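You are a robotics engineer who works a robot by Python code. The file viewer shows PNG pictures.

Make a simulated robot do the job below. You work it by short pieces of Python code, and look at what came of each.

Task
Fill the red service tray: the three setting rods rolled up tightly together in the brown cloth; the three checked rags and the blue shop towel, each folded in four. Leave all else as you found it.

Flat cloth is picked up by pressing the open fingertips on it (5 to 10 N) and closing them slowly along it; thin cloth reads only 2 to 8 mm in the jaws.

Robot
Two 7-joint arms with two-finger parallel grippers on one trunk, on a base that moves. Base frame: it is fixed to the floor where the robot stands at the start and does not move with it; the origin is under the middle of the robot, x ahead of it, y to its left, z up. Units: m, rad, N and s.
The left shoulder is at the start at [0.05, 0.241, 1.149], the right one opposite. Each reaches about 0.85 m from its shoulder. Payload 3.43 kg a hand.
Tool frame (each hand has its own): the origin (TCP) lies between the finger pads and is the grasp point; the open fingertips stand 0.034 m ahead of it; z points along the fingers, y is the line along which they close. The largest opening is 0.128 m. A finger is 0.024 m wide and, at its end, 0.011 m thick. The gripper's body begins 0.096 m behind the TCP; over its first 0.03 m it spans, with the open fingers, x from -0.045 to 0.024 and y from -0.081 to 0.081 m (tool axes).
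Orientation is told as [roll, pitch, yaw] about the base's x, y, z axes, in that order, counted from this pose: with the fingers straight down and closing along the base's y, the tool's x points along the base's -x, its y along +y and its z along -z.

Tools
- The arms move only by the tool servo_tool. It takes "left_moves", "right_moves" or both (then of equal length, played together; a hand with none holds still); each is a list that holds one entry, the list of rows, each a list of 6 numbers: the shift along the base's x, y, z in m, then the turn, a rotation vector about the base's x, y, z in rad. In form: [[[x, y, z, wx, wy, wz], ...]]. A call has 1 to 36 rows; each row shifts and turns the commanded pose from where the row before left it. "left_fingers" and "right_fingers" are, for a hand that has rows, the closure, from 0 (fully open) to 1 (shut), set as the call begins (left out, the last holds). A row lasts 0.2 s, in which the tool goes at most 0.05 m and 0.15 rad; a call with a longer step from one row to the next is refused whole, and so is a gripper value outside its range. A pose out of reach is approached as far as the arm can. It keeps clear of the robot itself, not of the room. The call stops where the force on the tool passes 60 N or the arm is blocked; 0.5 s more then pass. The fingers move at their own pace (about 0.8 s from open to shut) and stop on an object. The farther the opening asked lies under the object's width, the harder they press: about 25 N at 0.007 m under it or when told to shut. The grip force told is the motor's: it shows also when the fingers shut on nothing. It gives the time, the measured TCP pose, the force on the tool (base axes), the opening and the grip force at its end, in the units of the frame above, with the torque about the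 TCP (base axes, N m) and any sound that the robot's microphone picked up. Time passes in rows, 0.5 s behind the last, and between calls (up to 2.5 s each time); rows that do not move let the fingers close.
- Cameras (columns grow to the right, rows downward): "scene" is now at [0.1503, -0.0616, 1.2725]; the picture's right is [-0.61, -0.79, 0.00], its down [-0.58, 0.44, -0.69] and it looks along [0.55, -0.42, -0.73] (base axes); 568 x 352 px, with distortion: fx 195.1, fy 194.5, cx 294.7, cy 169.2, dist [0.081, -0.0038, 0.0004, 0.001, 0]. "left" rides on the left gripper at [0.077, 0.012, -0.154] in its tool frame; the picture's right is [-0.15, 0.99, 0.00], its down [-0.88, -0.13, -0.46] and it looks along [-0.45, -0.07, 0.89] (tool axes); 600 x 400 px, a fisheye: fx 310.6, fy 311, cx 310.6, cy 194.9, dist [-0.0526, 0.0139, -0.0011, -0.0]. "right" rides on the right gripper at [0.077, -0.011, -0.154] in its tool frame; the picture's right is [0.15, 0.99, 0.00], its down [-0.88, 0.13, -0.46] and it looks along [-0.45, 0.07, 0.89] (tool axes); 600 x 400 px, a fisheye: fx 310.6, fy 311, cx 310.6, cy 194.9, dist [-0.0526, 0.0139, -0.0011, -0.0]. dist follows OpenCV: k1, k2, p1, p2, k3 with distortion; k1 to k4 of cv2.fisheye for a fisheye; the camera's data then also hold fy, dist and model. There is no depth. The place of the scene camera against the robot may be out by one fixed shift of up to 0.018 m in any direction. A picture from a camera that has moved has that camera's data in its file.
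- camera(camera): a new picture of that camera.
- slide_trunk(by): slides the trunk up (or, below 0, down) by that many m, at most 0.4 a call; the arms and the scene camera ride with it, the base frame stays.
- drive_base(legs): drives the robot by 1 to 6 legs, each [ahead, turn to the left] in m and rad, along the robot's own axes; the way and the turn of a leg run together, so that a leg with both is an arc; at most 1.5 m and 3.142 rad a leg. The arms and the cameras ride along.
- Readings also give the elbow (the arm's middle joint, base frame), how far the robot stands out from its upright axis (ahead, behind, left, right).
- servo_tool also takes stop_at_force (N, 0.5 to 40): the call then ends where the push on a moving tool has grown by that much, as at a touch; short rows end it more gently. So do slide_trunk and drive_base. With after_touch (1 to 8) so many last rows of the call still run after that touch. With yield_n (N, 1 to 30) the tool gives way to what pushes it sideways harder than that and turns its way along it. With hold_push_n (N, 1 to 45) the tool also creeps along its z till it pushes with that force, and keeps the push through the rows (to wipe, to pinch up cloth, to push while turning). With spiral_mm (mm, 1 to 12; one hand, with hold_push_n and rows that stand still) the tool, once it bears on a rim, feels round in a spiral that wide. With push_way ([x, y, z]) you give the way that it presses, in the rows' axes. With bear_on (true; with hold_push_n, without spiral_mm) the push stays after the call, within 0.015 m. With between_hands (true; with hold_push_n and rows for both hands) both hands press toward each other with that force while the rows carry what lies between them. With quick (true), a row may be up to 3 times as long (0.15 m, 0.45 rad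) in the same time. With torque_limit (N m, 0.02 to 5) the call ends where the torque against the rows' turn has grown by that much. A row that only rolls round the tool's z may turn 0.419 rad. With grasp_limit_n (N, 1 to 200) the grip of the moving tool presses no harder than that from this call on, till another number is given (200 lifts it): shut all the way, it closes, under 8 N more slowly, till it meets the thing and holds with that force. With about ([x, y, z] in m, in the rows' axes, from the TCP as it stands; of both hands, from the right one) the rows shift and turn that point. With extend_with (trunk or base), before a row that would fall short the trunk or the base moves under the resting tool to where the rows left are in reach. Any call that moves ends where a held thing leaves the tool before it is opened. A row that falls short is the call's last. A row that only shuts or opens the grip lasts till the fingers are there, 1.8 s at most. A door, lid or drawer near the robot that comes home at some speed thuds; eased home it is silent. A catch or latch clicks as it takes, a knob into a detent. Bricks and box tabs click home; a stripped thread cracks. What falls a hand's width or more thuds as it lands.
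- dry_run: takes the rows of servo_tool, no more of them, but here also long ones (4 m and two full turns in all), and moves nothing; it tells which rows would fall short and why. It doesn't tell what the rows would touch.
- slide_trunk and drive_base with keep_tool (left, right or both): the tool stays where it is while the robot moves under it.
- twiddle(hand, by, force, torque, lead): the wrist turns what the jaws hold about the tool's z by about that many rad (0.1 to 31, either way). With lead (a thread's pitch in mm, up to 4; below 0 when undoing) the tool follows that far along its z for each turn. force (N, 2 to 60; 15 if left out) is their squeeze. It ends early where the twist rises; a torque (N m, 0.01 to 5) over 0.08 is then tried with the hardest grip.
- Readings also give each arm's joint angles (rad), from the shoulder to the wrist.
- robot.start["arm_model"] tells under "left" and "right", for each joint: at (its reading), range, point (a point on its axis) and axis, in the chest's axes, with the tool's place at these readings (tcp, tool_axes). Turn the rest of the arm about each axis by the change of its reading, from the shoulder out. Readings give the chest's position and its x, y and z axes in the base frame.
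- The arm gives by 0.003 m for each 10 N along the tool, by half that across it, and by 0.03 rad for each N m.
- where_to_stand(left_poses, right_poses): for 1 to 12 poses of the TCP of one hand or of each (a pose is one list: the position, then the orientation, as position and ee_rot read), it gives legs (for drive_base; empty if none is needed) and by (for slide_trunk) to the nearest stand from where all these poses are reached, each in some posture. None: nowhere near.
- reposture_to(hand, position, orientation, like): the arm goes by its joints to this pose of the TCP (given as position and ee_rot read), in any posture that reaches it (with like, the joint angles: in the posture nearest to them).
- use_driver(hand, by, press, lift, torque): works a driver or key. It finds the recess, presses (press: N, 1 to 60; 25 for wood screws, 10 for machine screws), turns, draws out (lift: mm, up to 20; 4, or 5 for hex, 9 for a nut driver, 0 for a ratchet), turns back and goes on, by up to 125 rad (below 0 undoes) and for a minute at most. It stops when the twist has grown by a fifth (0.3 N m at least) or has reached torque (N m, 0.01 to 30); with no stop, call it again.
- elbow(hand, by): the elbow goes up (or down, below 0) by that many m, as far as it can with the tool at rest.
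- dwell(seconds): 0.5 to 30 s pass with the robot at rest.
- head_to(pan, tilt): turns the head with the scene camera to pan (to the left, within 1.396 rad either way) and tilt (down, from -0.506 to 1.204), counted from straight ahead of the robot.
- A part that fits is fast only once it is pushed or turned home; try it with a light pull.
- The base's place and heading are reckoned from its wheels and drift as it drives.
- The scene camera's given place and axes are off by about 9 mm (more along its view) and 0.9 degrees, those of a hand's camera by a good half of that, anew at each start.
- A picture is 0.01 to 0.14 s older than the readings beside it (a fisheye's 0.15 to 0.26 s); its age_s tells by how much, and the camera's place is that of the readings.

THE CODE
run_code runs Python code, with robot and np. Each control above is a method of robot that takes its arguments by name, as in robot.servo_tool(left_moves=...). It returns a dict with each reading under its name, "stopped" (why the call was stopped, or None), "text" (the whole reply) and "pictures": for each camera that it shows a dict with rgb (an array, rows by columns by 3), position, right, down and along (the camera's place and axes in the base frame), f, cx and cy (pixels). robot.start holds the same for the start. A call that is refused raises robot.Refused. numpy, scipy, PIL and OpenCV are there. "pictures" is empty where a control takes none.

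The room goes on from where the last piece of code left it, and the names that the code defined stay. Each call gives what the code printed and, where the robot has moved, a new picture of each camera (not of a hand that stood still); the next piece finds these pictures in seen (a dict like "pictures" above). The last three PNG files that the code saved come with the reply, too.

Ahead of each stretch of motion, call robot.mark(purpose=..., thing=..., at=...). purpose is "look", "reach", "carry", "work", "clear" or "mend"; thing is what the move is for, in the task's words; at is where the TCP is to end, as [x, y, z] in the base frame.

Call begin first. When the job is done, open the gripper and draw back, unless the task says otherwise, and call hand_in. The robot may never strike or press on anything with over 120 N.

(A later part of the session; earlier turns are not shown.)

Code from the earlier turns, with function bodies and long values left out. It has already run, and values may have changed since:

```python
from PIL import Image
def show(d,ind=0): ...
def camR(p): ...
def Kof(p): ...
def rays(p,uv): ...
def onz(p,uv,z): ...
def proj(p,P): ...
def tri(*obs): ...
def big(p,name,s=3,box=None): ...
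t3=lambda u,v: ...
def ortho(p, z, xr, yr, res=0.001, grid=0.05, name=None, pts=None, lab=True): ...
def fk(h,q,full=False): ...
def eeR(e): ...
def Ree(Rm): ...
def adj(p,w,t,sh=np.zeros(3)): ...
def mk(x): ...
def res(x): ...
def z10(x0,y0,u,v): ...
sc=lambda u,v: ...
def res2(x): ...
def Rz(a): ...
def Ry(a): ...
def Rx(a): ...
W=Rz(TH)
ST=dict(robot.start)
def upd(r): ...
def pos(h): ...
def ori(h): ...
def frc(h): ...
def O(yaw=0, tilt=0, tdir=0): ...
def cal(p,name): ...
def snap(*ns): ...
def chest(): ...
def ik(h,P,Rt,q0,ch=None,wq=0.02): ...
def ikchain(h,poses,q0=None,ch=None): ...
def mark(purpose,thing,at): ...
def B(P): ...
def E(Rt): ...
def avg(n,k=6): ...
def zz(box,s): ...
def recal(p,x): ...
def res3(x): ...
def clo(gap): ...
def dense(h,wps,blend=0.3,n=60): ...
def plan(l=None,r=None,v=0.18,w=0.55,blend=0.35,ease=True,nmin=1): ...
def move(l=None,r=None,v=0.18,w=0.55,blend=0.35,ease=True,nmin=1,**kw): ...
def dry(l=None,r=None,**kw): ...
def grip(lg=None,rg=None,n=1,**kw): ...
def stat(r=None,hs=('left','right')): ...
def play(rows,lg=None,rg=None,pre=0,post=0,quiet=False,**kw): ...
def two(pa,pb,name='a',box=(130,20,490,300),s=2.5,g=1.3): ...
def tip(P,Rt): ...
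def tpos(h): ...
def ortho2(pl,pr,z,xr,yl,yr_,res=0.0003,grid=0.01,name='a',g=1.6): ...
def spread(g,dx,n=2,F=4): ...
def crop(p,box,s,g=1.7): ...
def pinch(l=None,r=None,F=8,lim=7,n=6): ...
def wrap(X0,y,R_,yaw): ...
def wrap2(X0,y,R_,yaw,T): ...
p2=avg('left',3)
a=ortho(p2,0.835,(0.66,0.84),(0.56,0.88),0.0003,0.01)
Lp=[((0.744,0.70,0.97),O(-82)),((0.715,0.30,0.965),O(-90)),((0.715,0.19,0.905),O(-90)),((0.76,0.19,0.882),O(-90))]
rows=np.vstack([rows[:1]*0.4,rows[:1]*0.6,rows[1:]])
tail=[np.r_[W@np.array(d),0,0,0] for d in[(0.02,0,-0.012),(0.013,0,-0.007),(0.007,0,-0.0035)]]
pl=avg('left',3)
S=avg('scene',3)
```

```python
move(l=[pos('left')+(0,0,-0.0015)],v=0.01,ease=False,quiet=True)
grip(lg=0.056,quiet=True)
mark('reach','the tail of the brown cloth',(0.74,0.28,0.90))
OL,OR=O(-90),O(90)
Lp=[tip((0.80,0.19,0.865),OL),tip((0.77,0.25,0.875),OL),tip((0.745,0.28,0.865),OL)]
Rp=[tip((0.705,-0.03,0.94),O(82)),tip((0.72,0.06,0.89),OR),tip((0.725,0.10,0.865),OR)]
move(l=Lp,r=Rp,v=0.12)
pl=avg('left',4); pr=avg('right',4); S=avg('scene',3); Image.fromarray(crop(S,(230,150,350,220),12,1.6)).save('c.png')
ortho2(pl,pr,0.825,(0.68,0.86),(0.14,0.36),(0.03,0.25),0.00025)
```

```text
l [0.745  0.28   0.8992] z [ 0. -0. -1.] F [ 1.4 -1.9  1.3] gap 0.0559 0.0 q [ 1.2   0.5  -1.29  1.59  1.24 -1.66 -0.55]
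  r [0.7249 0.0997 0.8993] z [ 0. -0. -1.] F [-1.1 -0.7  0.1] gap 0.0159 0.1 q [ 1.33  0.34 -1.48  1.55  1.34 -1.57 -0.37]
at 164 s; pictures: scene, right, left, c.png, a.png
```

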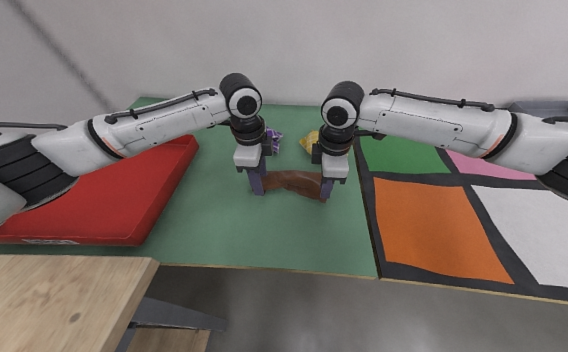

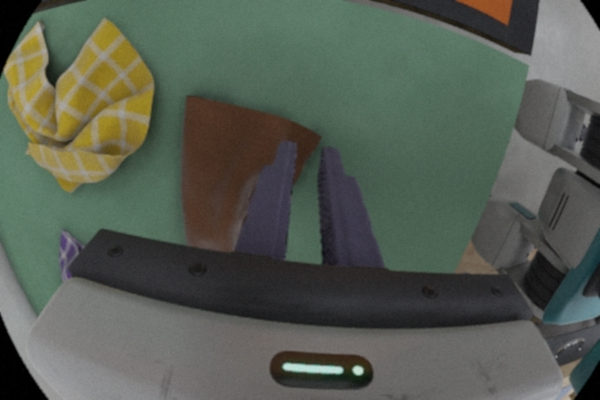

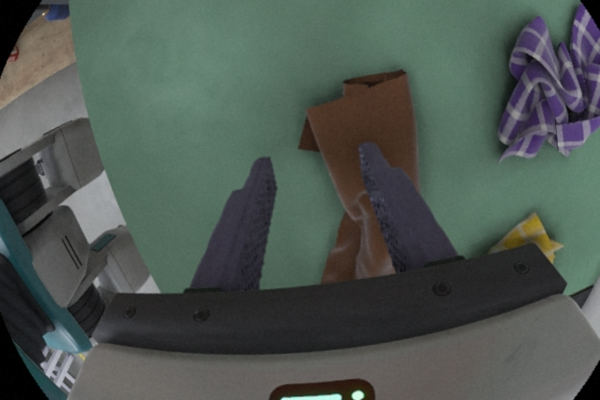

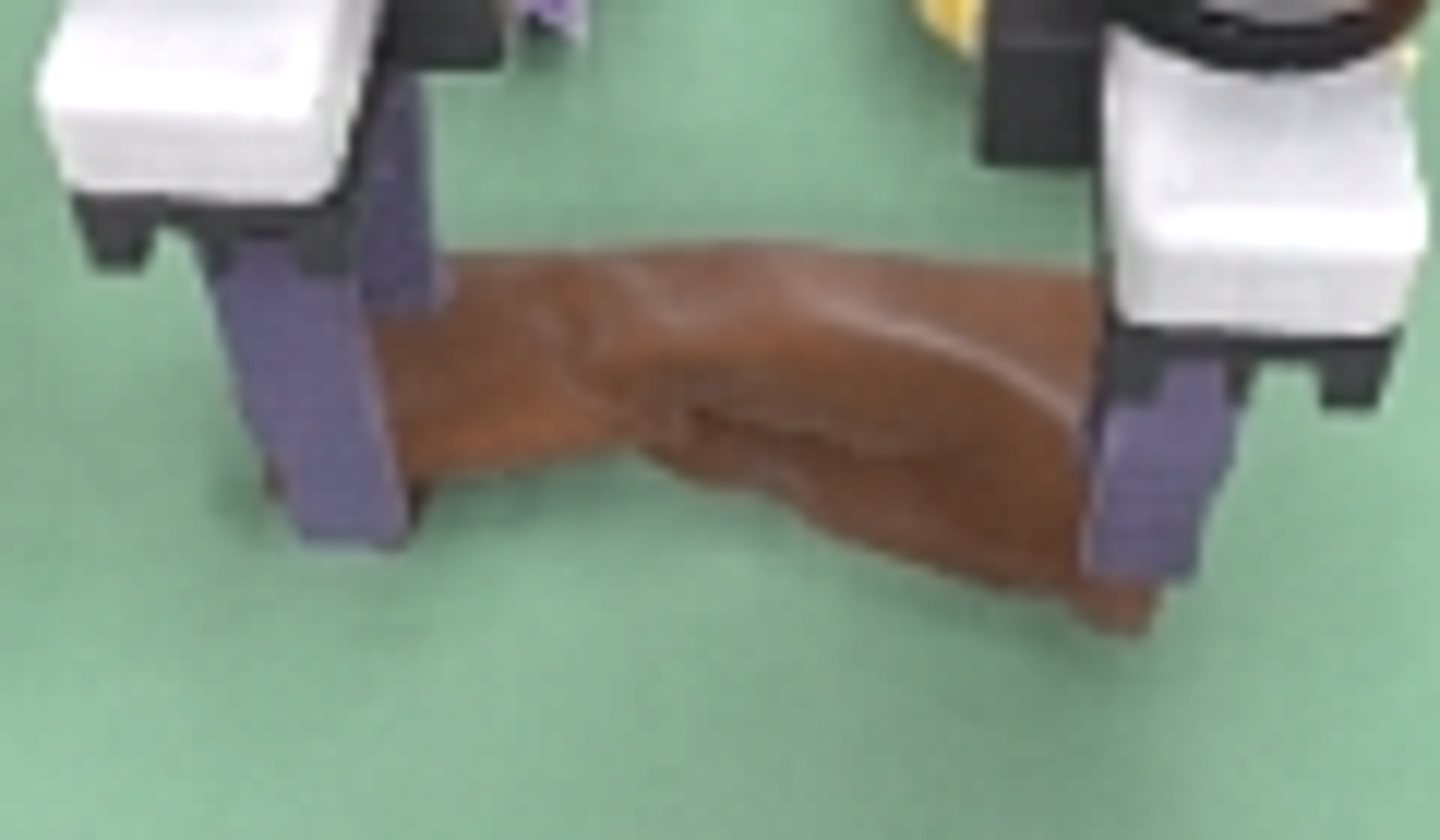

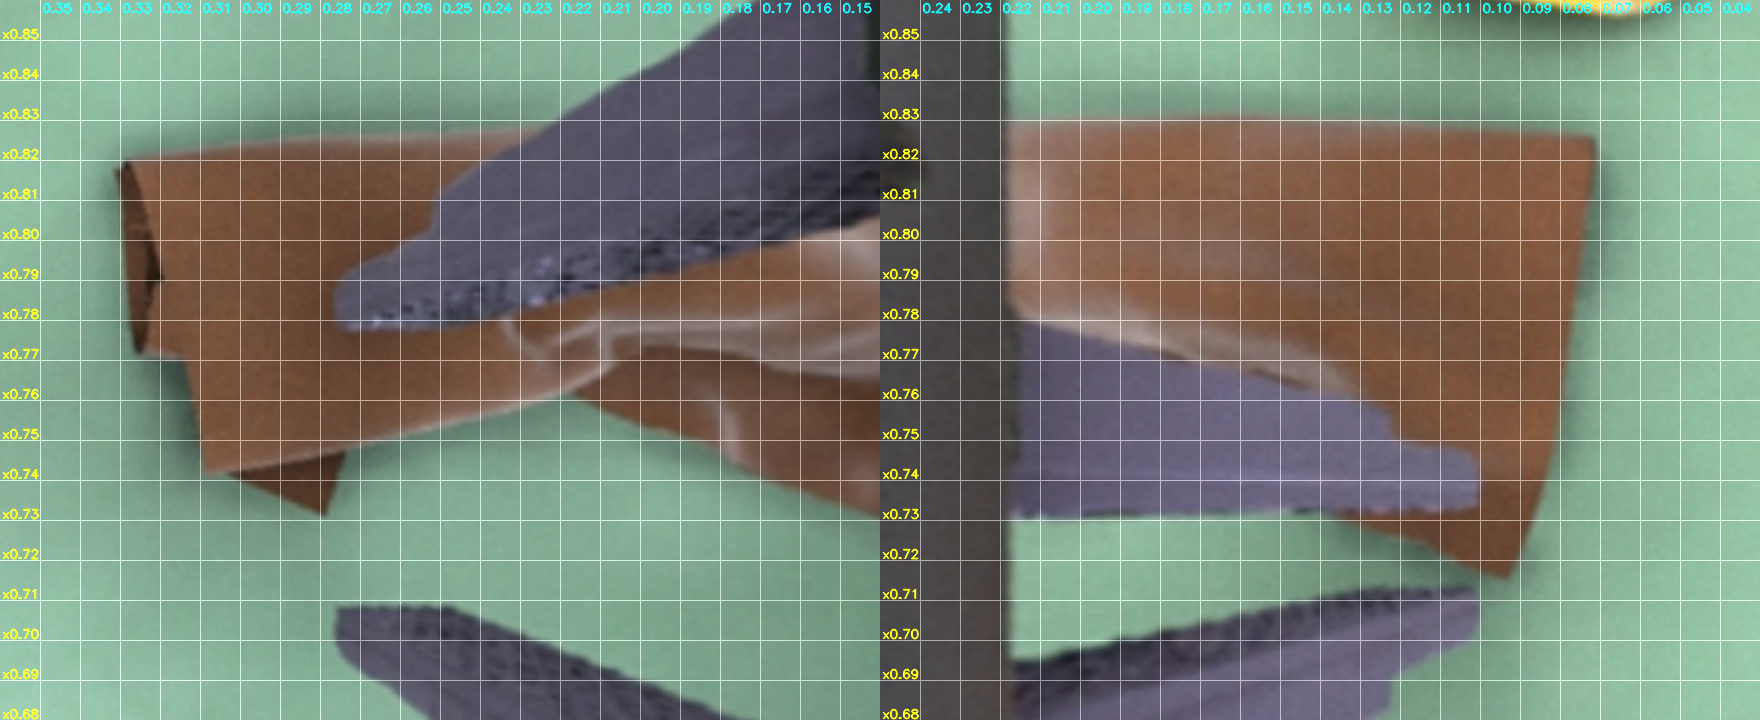

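```python
mark('mend','the tail of the brown cloth',(0.695,0.303,0.856))
move(l=[tip((0.7235,0.284,0.84),OL),tip((0.7235,0.284,0.8228),OL)],r=[tip((0.735,0.112,0.85),OR),tip((0.736,0.114,0.845),OR)],v=0.06,lg=0.018,rg=0.018,pre=1)
play({'left':np.zeros((4,6))},hold_push_n=6)
move(l=[pos('left')+(-0.034,0.02,0)],v=0.03,ease=False,hold_push_n=6)
move(l=[tip((0.70,0.296,0.845),OL)],v=0.06)
pl=avg('left',4); pr=avg('right',4); S=avg('scene',3); Image.fromarray(crop(S,(230,150,350,220),12,1.6)).save('c.png')
ortho2(pl,pr,0.823,(0.66,0.86),(0.14,0.36),(0.03,0.25),0.00025)
```

```text
l [0.7231 0.2841 0.8565] z [-0.01  0.01 -1.  ] F [-1.2 -1.7  1.8] gap 0.0179 0.1 q [ 1.12  0.53 -1.33  1.64  1.18 -1.6  -0.52]
  r [0.736  0.1139 0.879 ] z [ 0.  0. -1.] F [ 0.1 -0.4  0.5] gap 0.0189 0.2 q [ 1.31  0.28 -1.52  1.45  1.33 -1.52 -0.41]
  l [0.7237 0.2837 0.8553] z [-0.  0. -1.] F [-2.6 -0.1  7.3] gap 0.0177 0.1 q [ 1.11  0.53 -1.33  1.63  1.18 -1.6  -0.52]
  l [0.6913 0.3034 0.8552] z [ 0.  0. -1.] F [ 3.  -1.2  5.1] gap 0.0182 0.2 q [ 1.07  0.64 -1.32  1.8   1.17 -1.6  -0.46]
  l [0.6979 0.2963 0.8757] z [-0.01  0.   -1.  ] F [ 1.5 -0.3 -1.8] gap 0.0179 0.0 q [ 1.11  0.61 -1.3   1.78  1.21 -1.65 -0.46]
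at 170 s; pictures: scene, right, left, c.png, a.png
```

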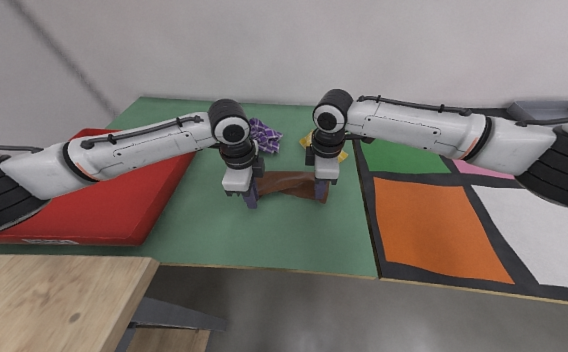

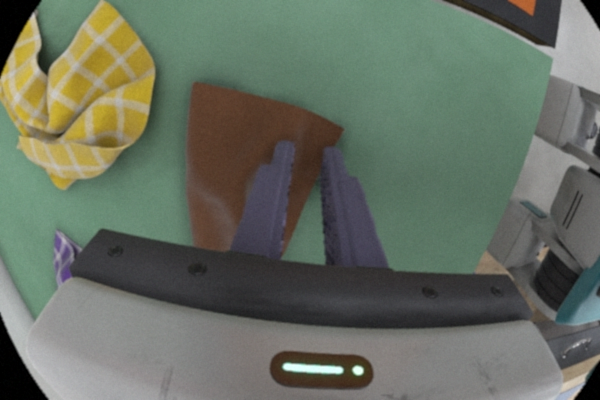

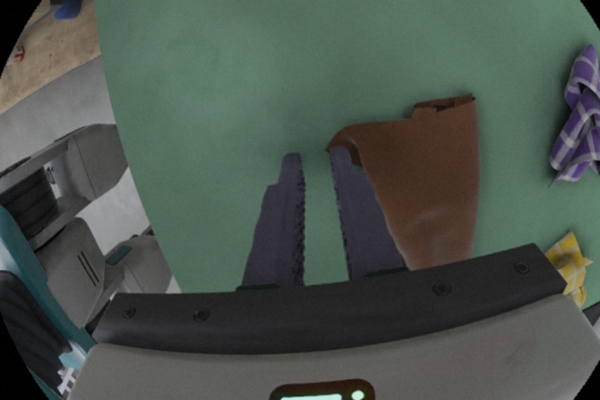

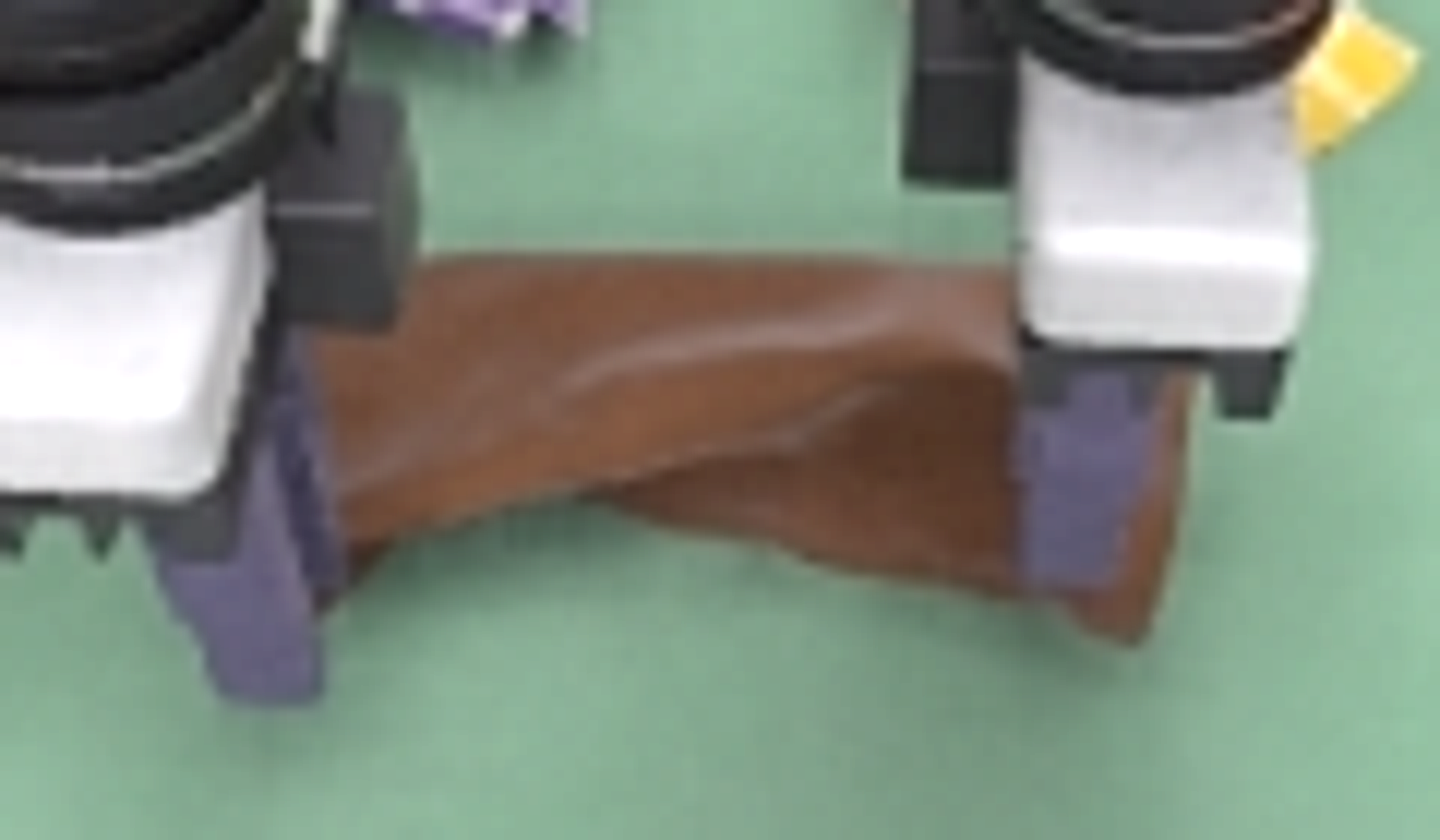

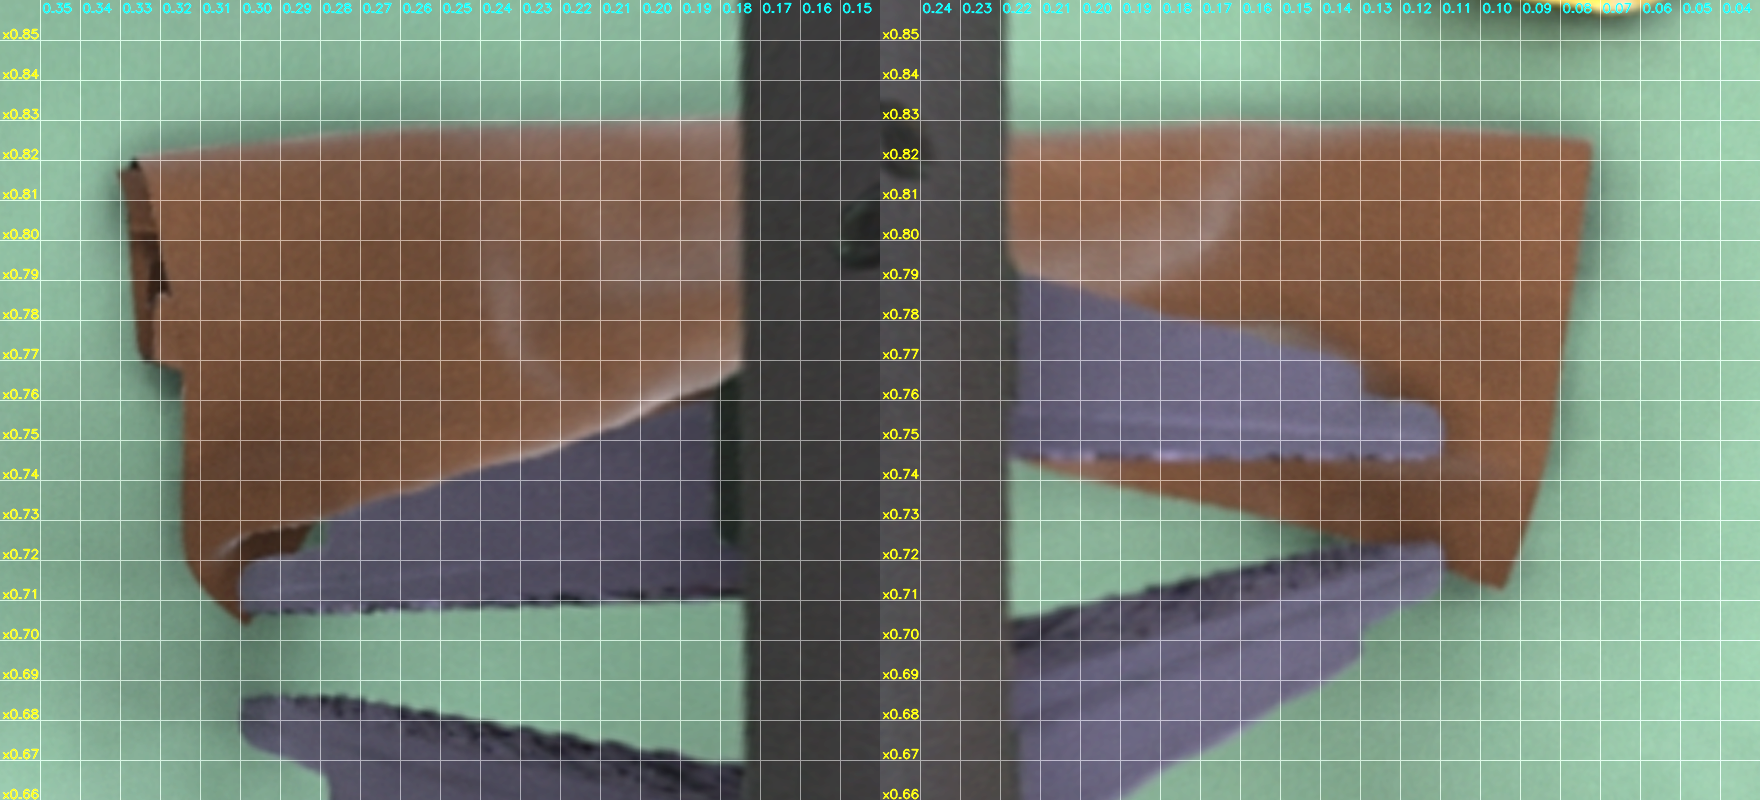

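```python
def lift0(h,F=7): return np.array([0,0,F*0.0003])
mark('work','the tail of the brown cloth',(0.721,0.30,0.855))
move(l=[tip((0.721,0.300,0.84),OL),tip((0.721,0.300,0.8228),OL)],r=[tip((0.733,0.111,0.84),OR),tip((0.733,0.111,0.8228),OR)],v=0.05)
pinch(1,1,F=8,lim=10)
if min(ST['left_finger_gap'],ST['right_finger_gap'])>0.0008:
    move(l=[tip((0.712,0.308,0.84),O(-90,8,0)),tip((0.692,0.316,0.845),O(-90,15,0))],r=[tip((0.72,0.103,0.84),O(90,8,0)),tip((0.70,0.094,0.845),O(90,15,0))],v=0.04)
pl=avg('left',4); pr=avg('right',4); S=avg('scene',3); Image.fromarray(crop(S,(220,150,360,230),11,1.6)).save('c.png')
ortho2(pl,pr,0.832,(0.66,0.86),(0.14,0.36),(0.03,0.25),0.00025)
```

```text
l [0.7212 0.3002 0.8572] z [-0.01 -0.   -1.  ] F [-1.5 -1.7  0.5] gap 0.0179 0.0 q [ 1.1   0.58 -1.31  1.66  1.19 -1.6  -0.54]
  r [0.7329 0.1117 0.8562] z [-0.01 -0.   -1.  ] F [0.6 0.  1.1] gap 0.0177 0.1 q [ 1.28  0.27 -1.54  1.43  1.3  -1.49 -0.42]
  l [0.721  0.3001 0.8557] z [ 0.   -0.01 -1.  ] F [ 1.1 -1.4  7.9] gap 0.0179 0.1 q [ 1.09  0.58 -1.31  1.67  1.18 -1.59 -0.54]
  r [0.7331 0.111  0.8551] z [-0. -0. -1.] F [-1.1 -0.6  8.4] gap 0.0177 0.0 q [ 1.28  0.27 -1.54  1.43  1.3  -1.49 -0.42]
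  l [0.7214 0.3    0.8557] z [ 0.   -0.01 -1.  ] F [1.7 0.6 5.8] gap 0.0018 10.1 q [ 1.09  0.59 -1.31  1.67  1.18 -1.59 -0.54]
  r [0.7332 0.1115 0.855 ] z [ 0. -0. -1.] F [-0.4 -1.2 10.8] gap 0.0 6.3 q [ 1.27  0.28 -1.54  1.43  1.29 -1.48 -0.42]
at 176 s; pictures: scene, right, left, c.png, a.png
```

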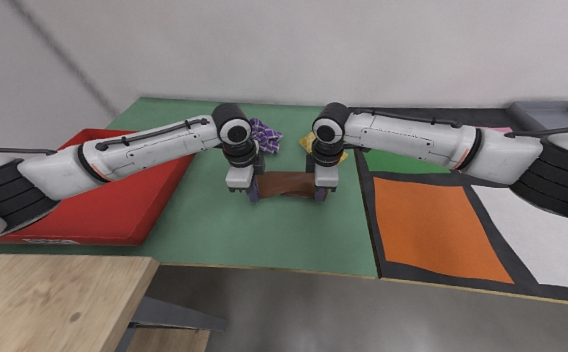

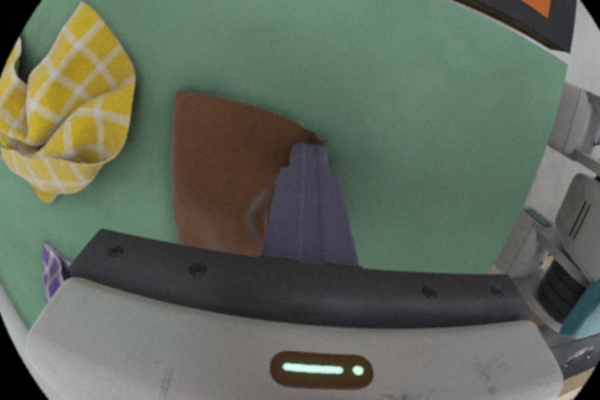

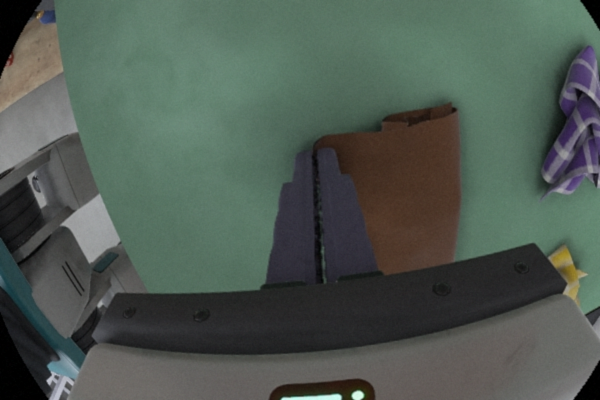

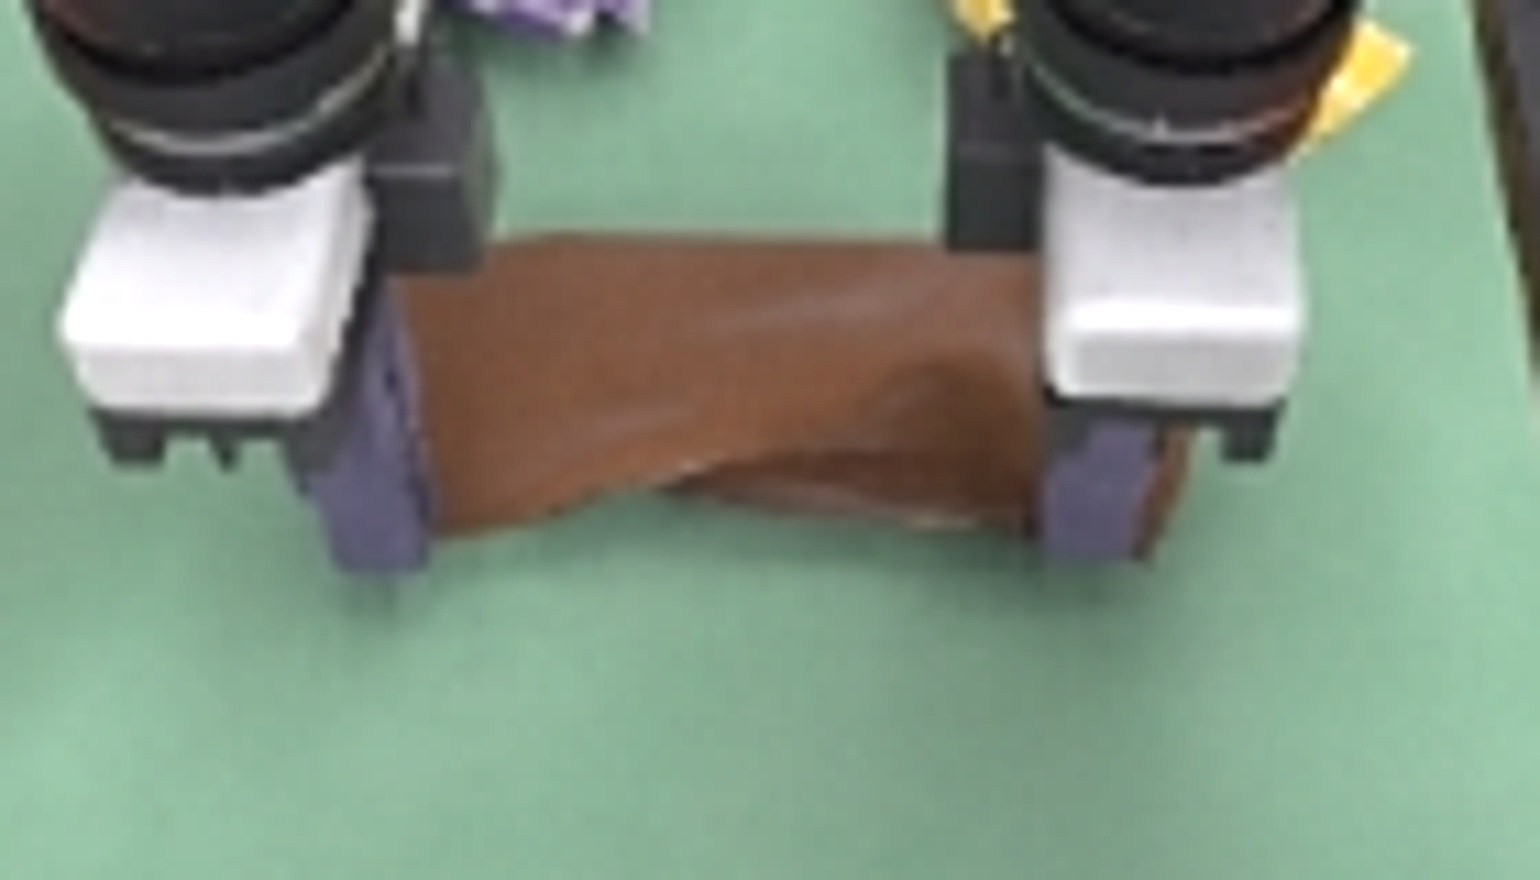

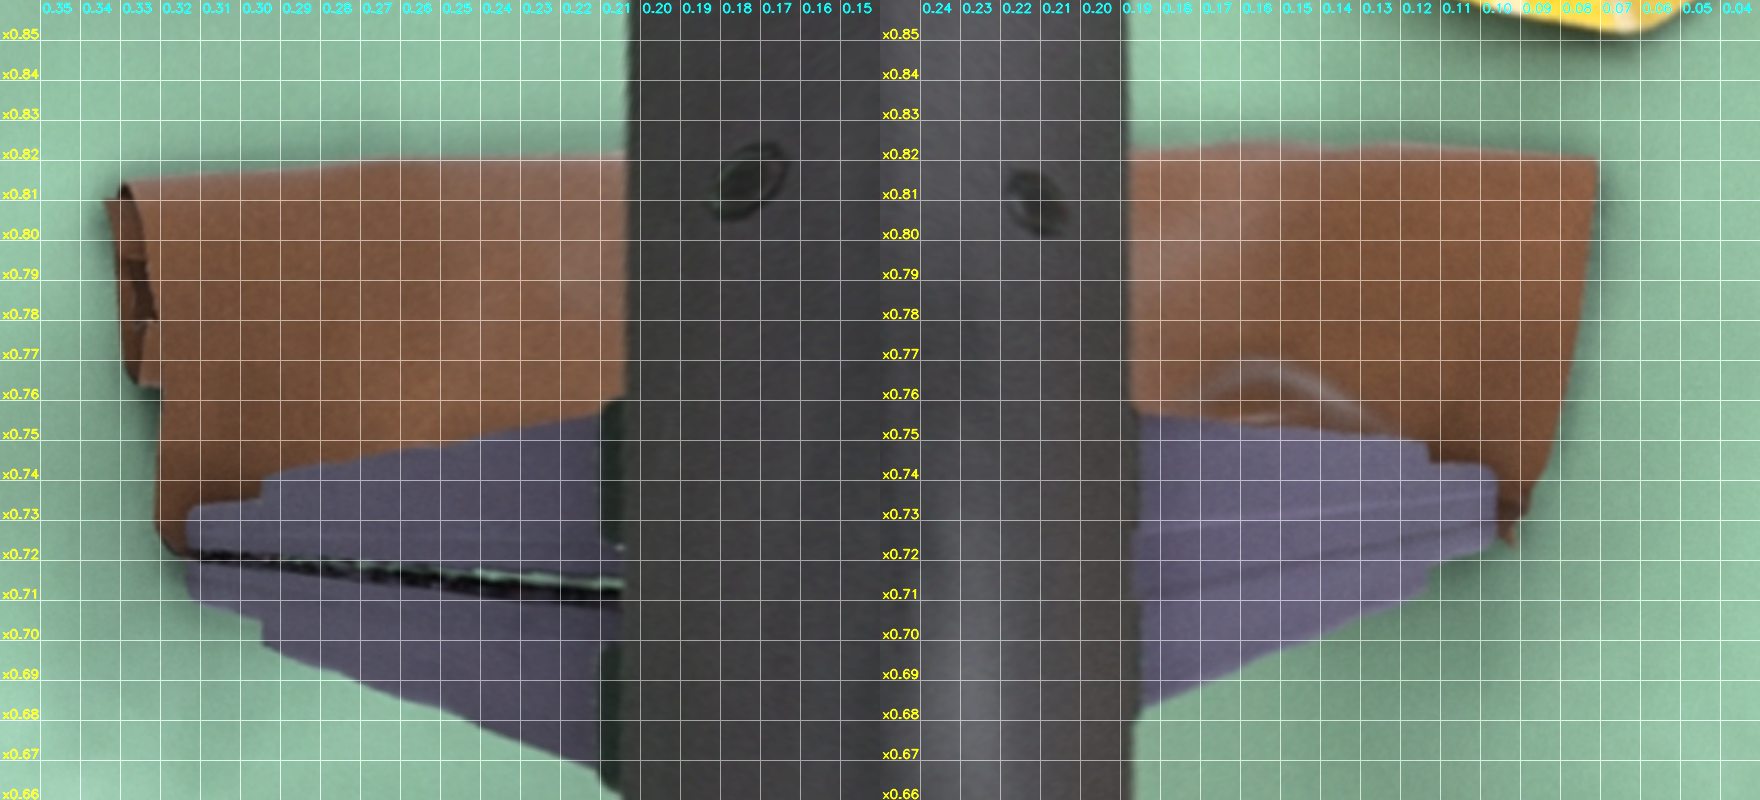

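```python
move(l=[tip((0.714,0.306,0.842),O(-90,8,0))],r=[tip((0.724,0.105,0.842),O(90,8,0))],v=0.04)
pl=avg('left',4); pr=avg('right',4); S=avg('scene',3); Image.fromarray(crop(S,(220,150,360,230),11,1.6)).save('c.png')
Image.fromarray(np.hstack([crop(pl,(240,70,490,290),3.4),crop(pr,(140,60,390,280),3.4)])).save('a.png')
```

```text
l [0.7087 0.3067 0.8716] z [ 0.13  0.   -0.99] F [ 2.3 -1.2 -1.6] gap 0.0018 9.9 q [ 1.08  0.67 -1.31  1.87  1.08 -1.58 -0.43]
  r [0.7189 0.1045 0.8709] z [ 0.13 -0.   -0.99] F [-0.3  1.4 -0.3] gap 0.0 5.7 q [ 1.29  0.36 -1.56  1.67  1.17 -1.48 -0.25]
at 178 s; pictures: scene, right, left, c.png, a.png
```

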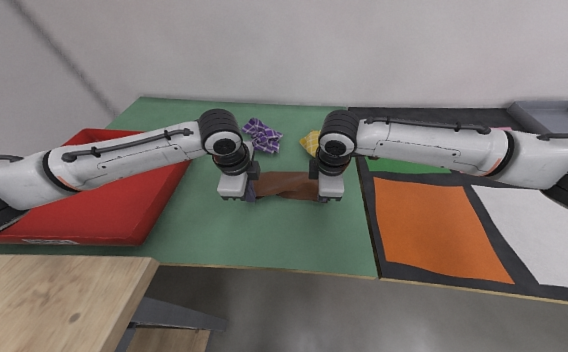

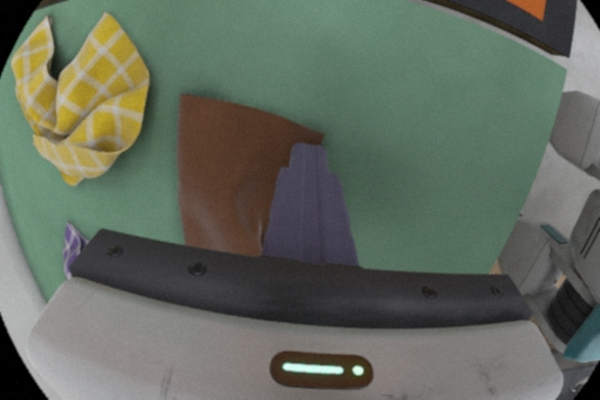

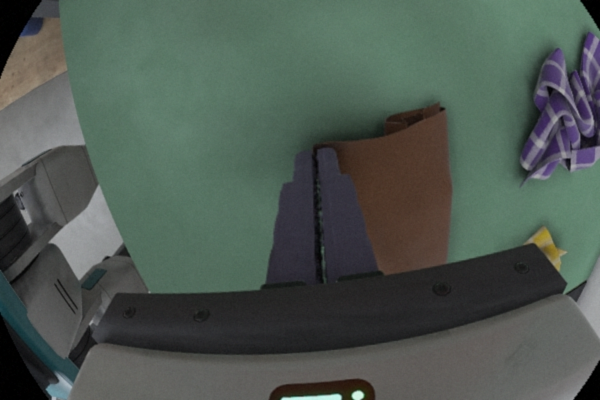

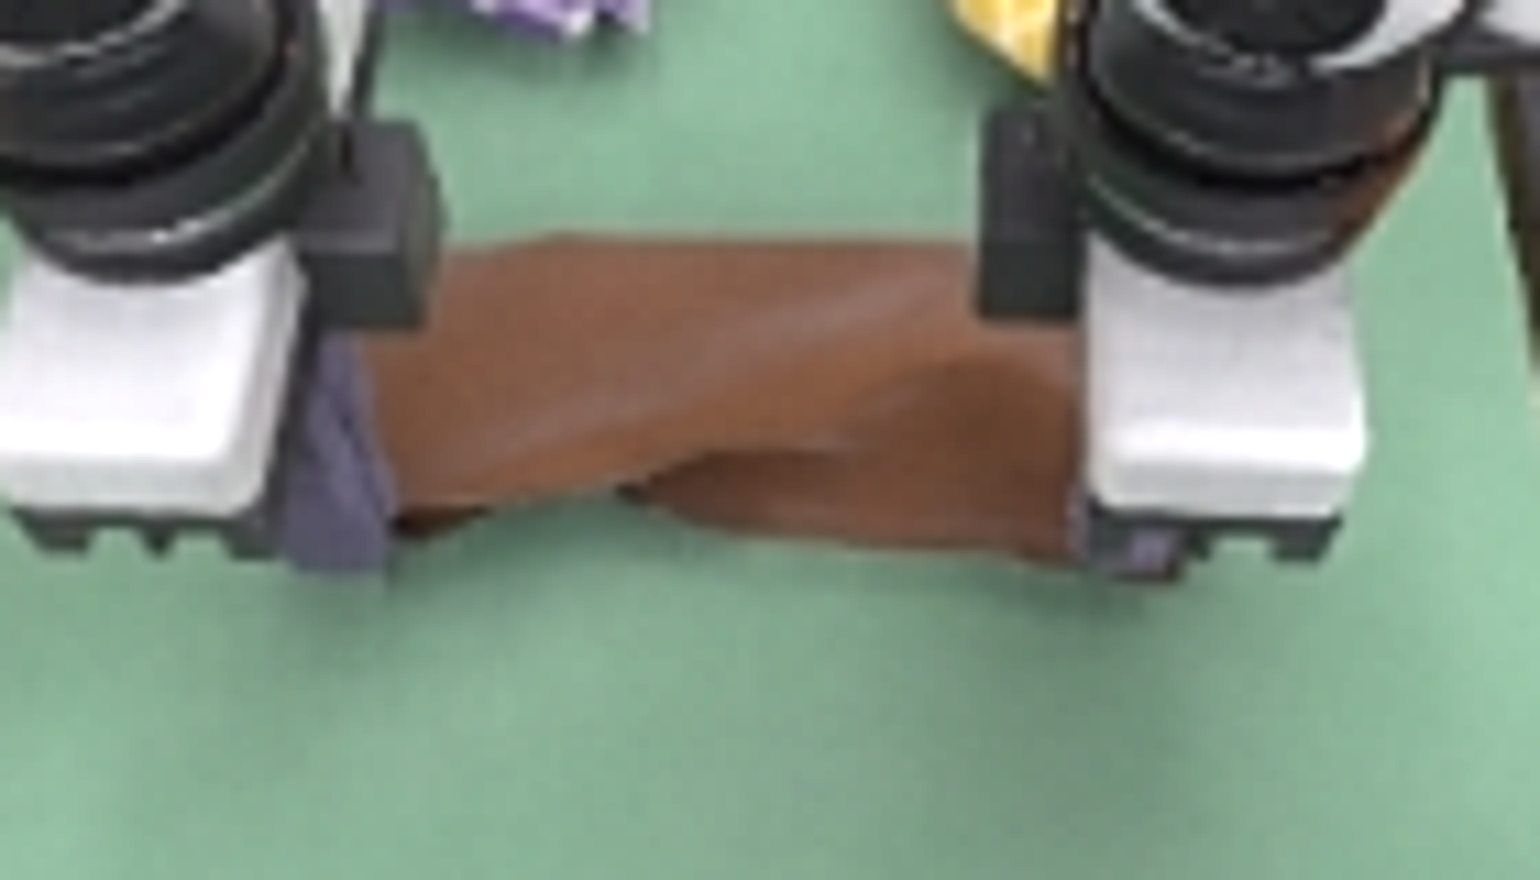

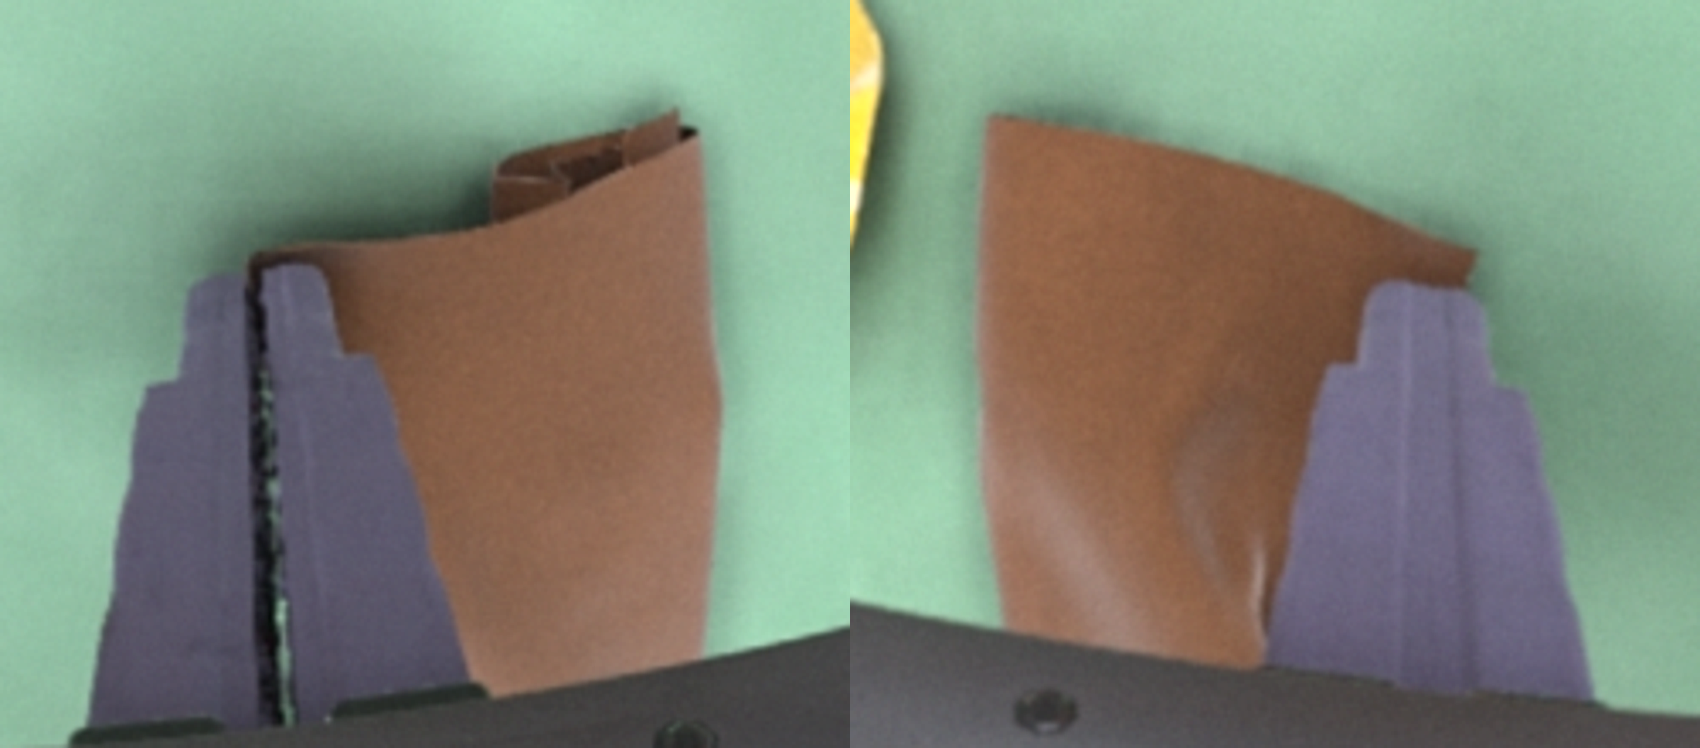

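```python
print(pos('left') if 'left' in ST else ST.keys())
```

```text
<lambda> (u, v)
dict_keys(['stopped', 'text', 't', 'left_position', 'left_ee_rot', 'left_force', 'left_torque', 'left_finger_gap', 'left_gripper_force', 'left_joint angles', 'left_elbow', 'right_position', 'right_ee_rot', 'right_force', 'right_torque', 'right_finger_gap', 'right_gripper_force', 'right_joint angles', 'right_elbow', 'trunk travel left (down, up)', 'robot x, y, heading', 'stands out', 'chest position', 'chest axes', 'head pan, tilt', 'pictures', 'arm_model', 'cut short', 'taken', "left joints allow a turn about the tool's z of", 'left_mean force', 'right_mean force', "right joints allow a turn about the tool's z of", 'stopped in row 7 (left hand)', 'stopped in row 6 (left hand)'])
at 178 s; pictures: none, as the robot has not moved
```

```python
pl=avg('left'); pr=avg('right'); ps=avg('scene')
two(pl,pr,'a',box=(100,0,520,330),s=2.2,g=1.5)
ortho2(pl,pr,0.823,(0.67,0.85),(0.20,0.36),(0.04,0.20),res=0.0003,name='b')
big(ps,'c',3,(120,60,460,300))
stat()
```

```text
l [0.7087 0.3067 0.8716] z [ 0.13  0.   -0.99] F [ 2.3 -1.2 -1.6] gap 0.0018 9.9 q [ 1.08  0.67 -1.31  1.87  1.08 -1.58 -0.43]
  r [0.7189 0.1045 0.8709] z [ 0.13 -0.   -0.99] F [-0.3  1.4 -0.3] gap 0.0 5.7 q [ 1.29  0.36 -1.56  1.67  1.17 -1.48 -0.25]
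at 178 s; pictures: a.png, b.png, c.png
```

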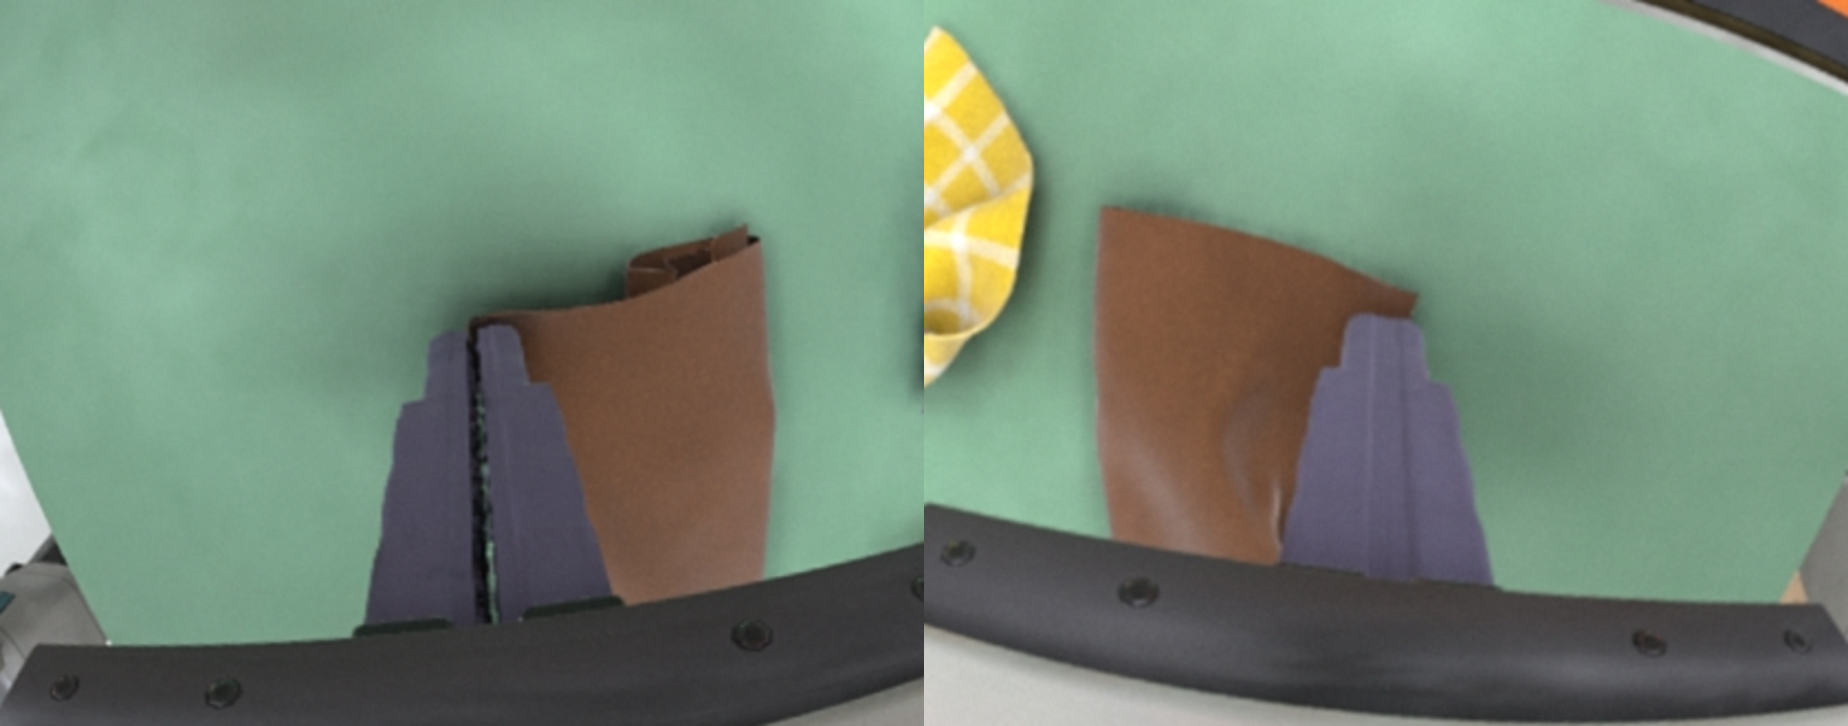

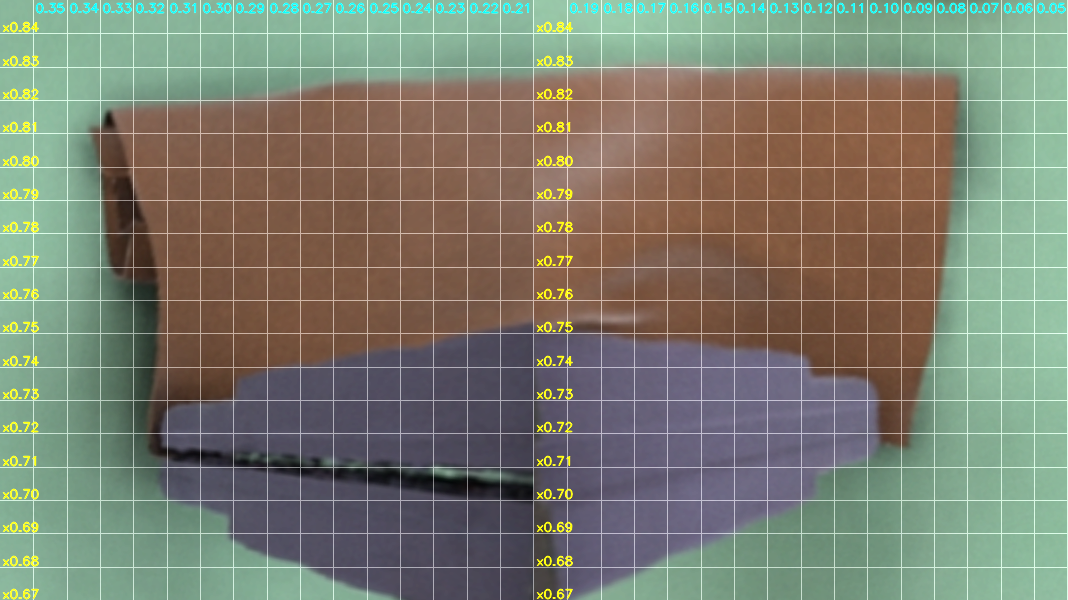

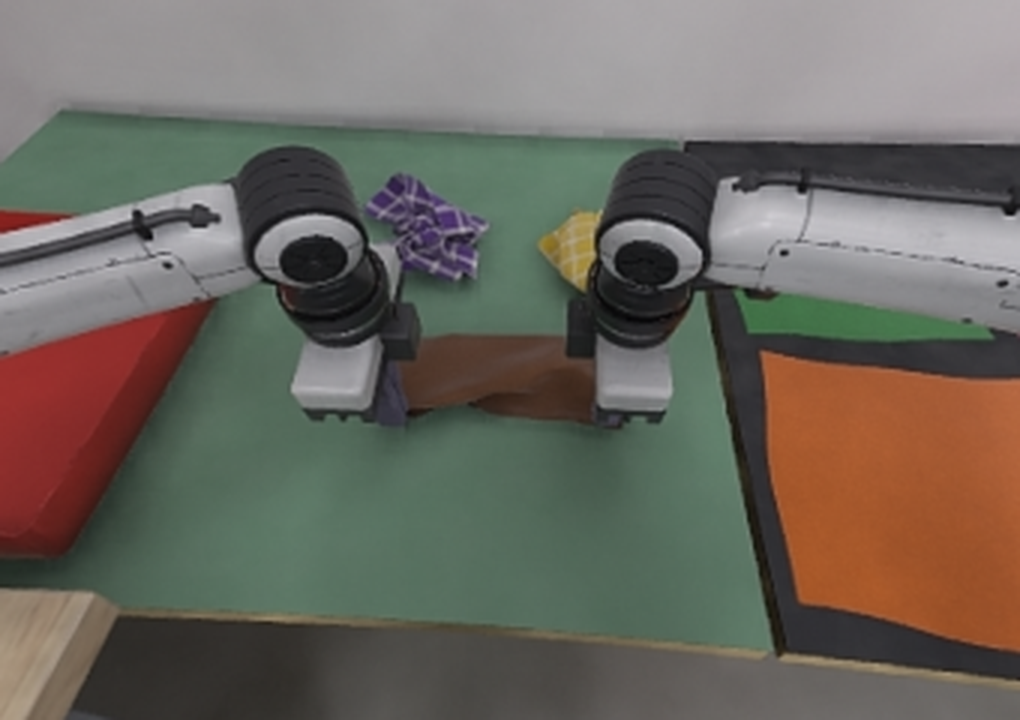

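```python
mark('mend','tail of the brown cloth',(0.734,0.103,0.857))
move(r=[((0.733,0.103,0.869),O(90)),((0.734,0.103,0.8568),O(90))],rg=0.021,v=0.04,blend=0.2,pre=1)
pinch(r=True,F=8.5,lim=7)
pr=avg('right',3); big(pr,'a',2.5,(100,0,520,330))
```

```text
r [0.7338 0.1032 0.8566] z [ 0.  0. -1.] F [-0.9  0.8  0.1] gap 0.0209 0.1 q [ 1.27  0.3  -1.53  1.46  1.29 -1.49 -0.42]
  r [0.7342 0.1035 0.8554] z [ 0.01 -0.   -1.  ] F [-1.   0.3  8.1] gap 0.0209 0.1 q [ 1.27  0.3  -1.53  1.46  1.28 -1.49 -0.42]
  r [0.7351 0.1035 0.8555] z [ 0.01  0.   -1.  ] F [1.2 1.6 8.1] gap 0.0021 7.9 q [ 1.27  0.3  -1.53  1.46  1.28 -1.48 -0.42]
at 184 s; pictures: scene, right, a.png
```

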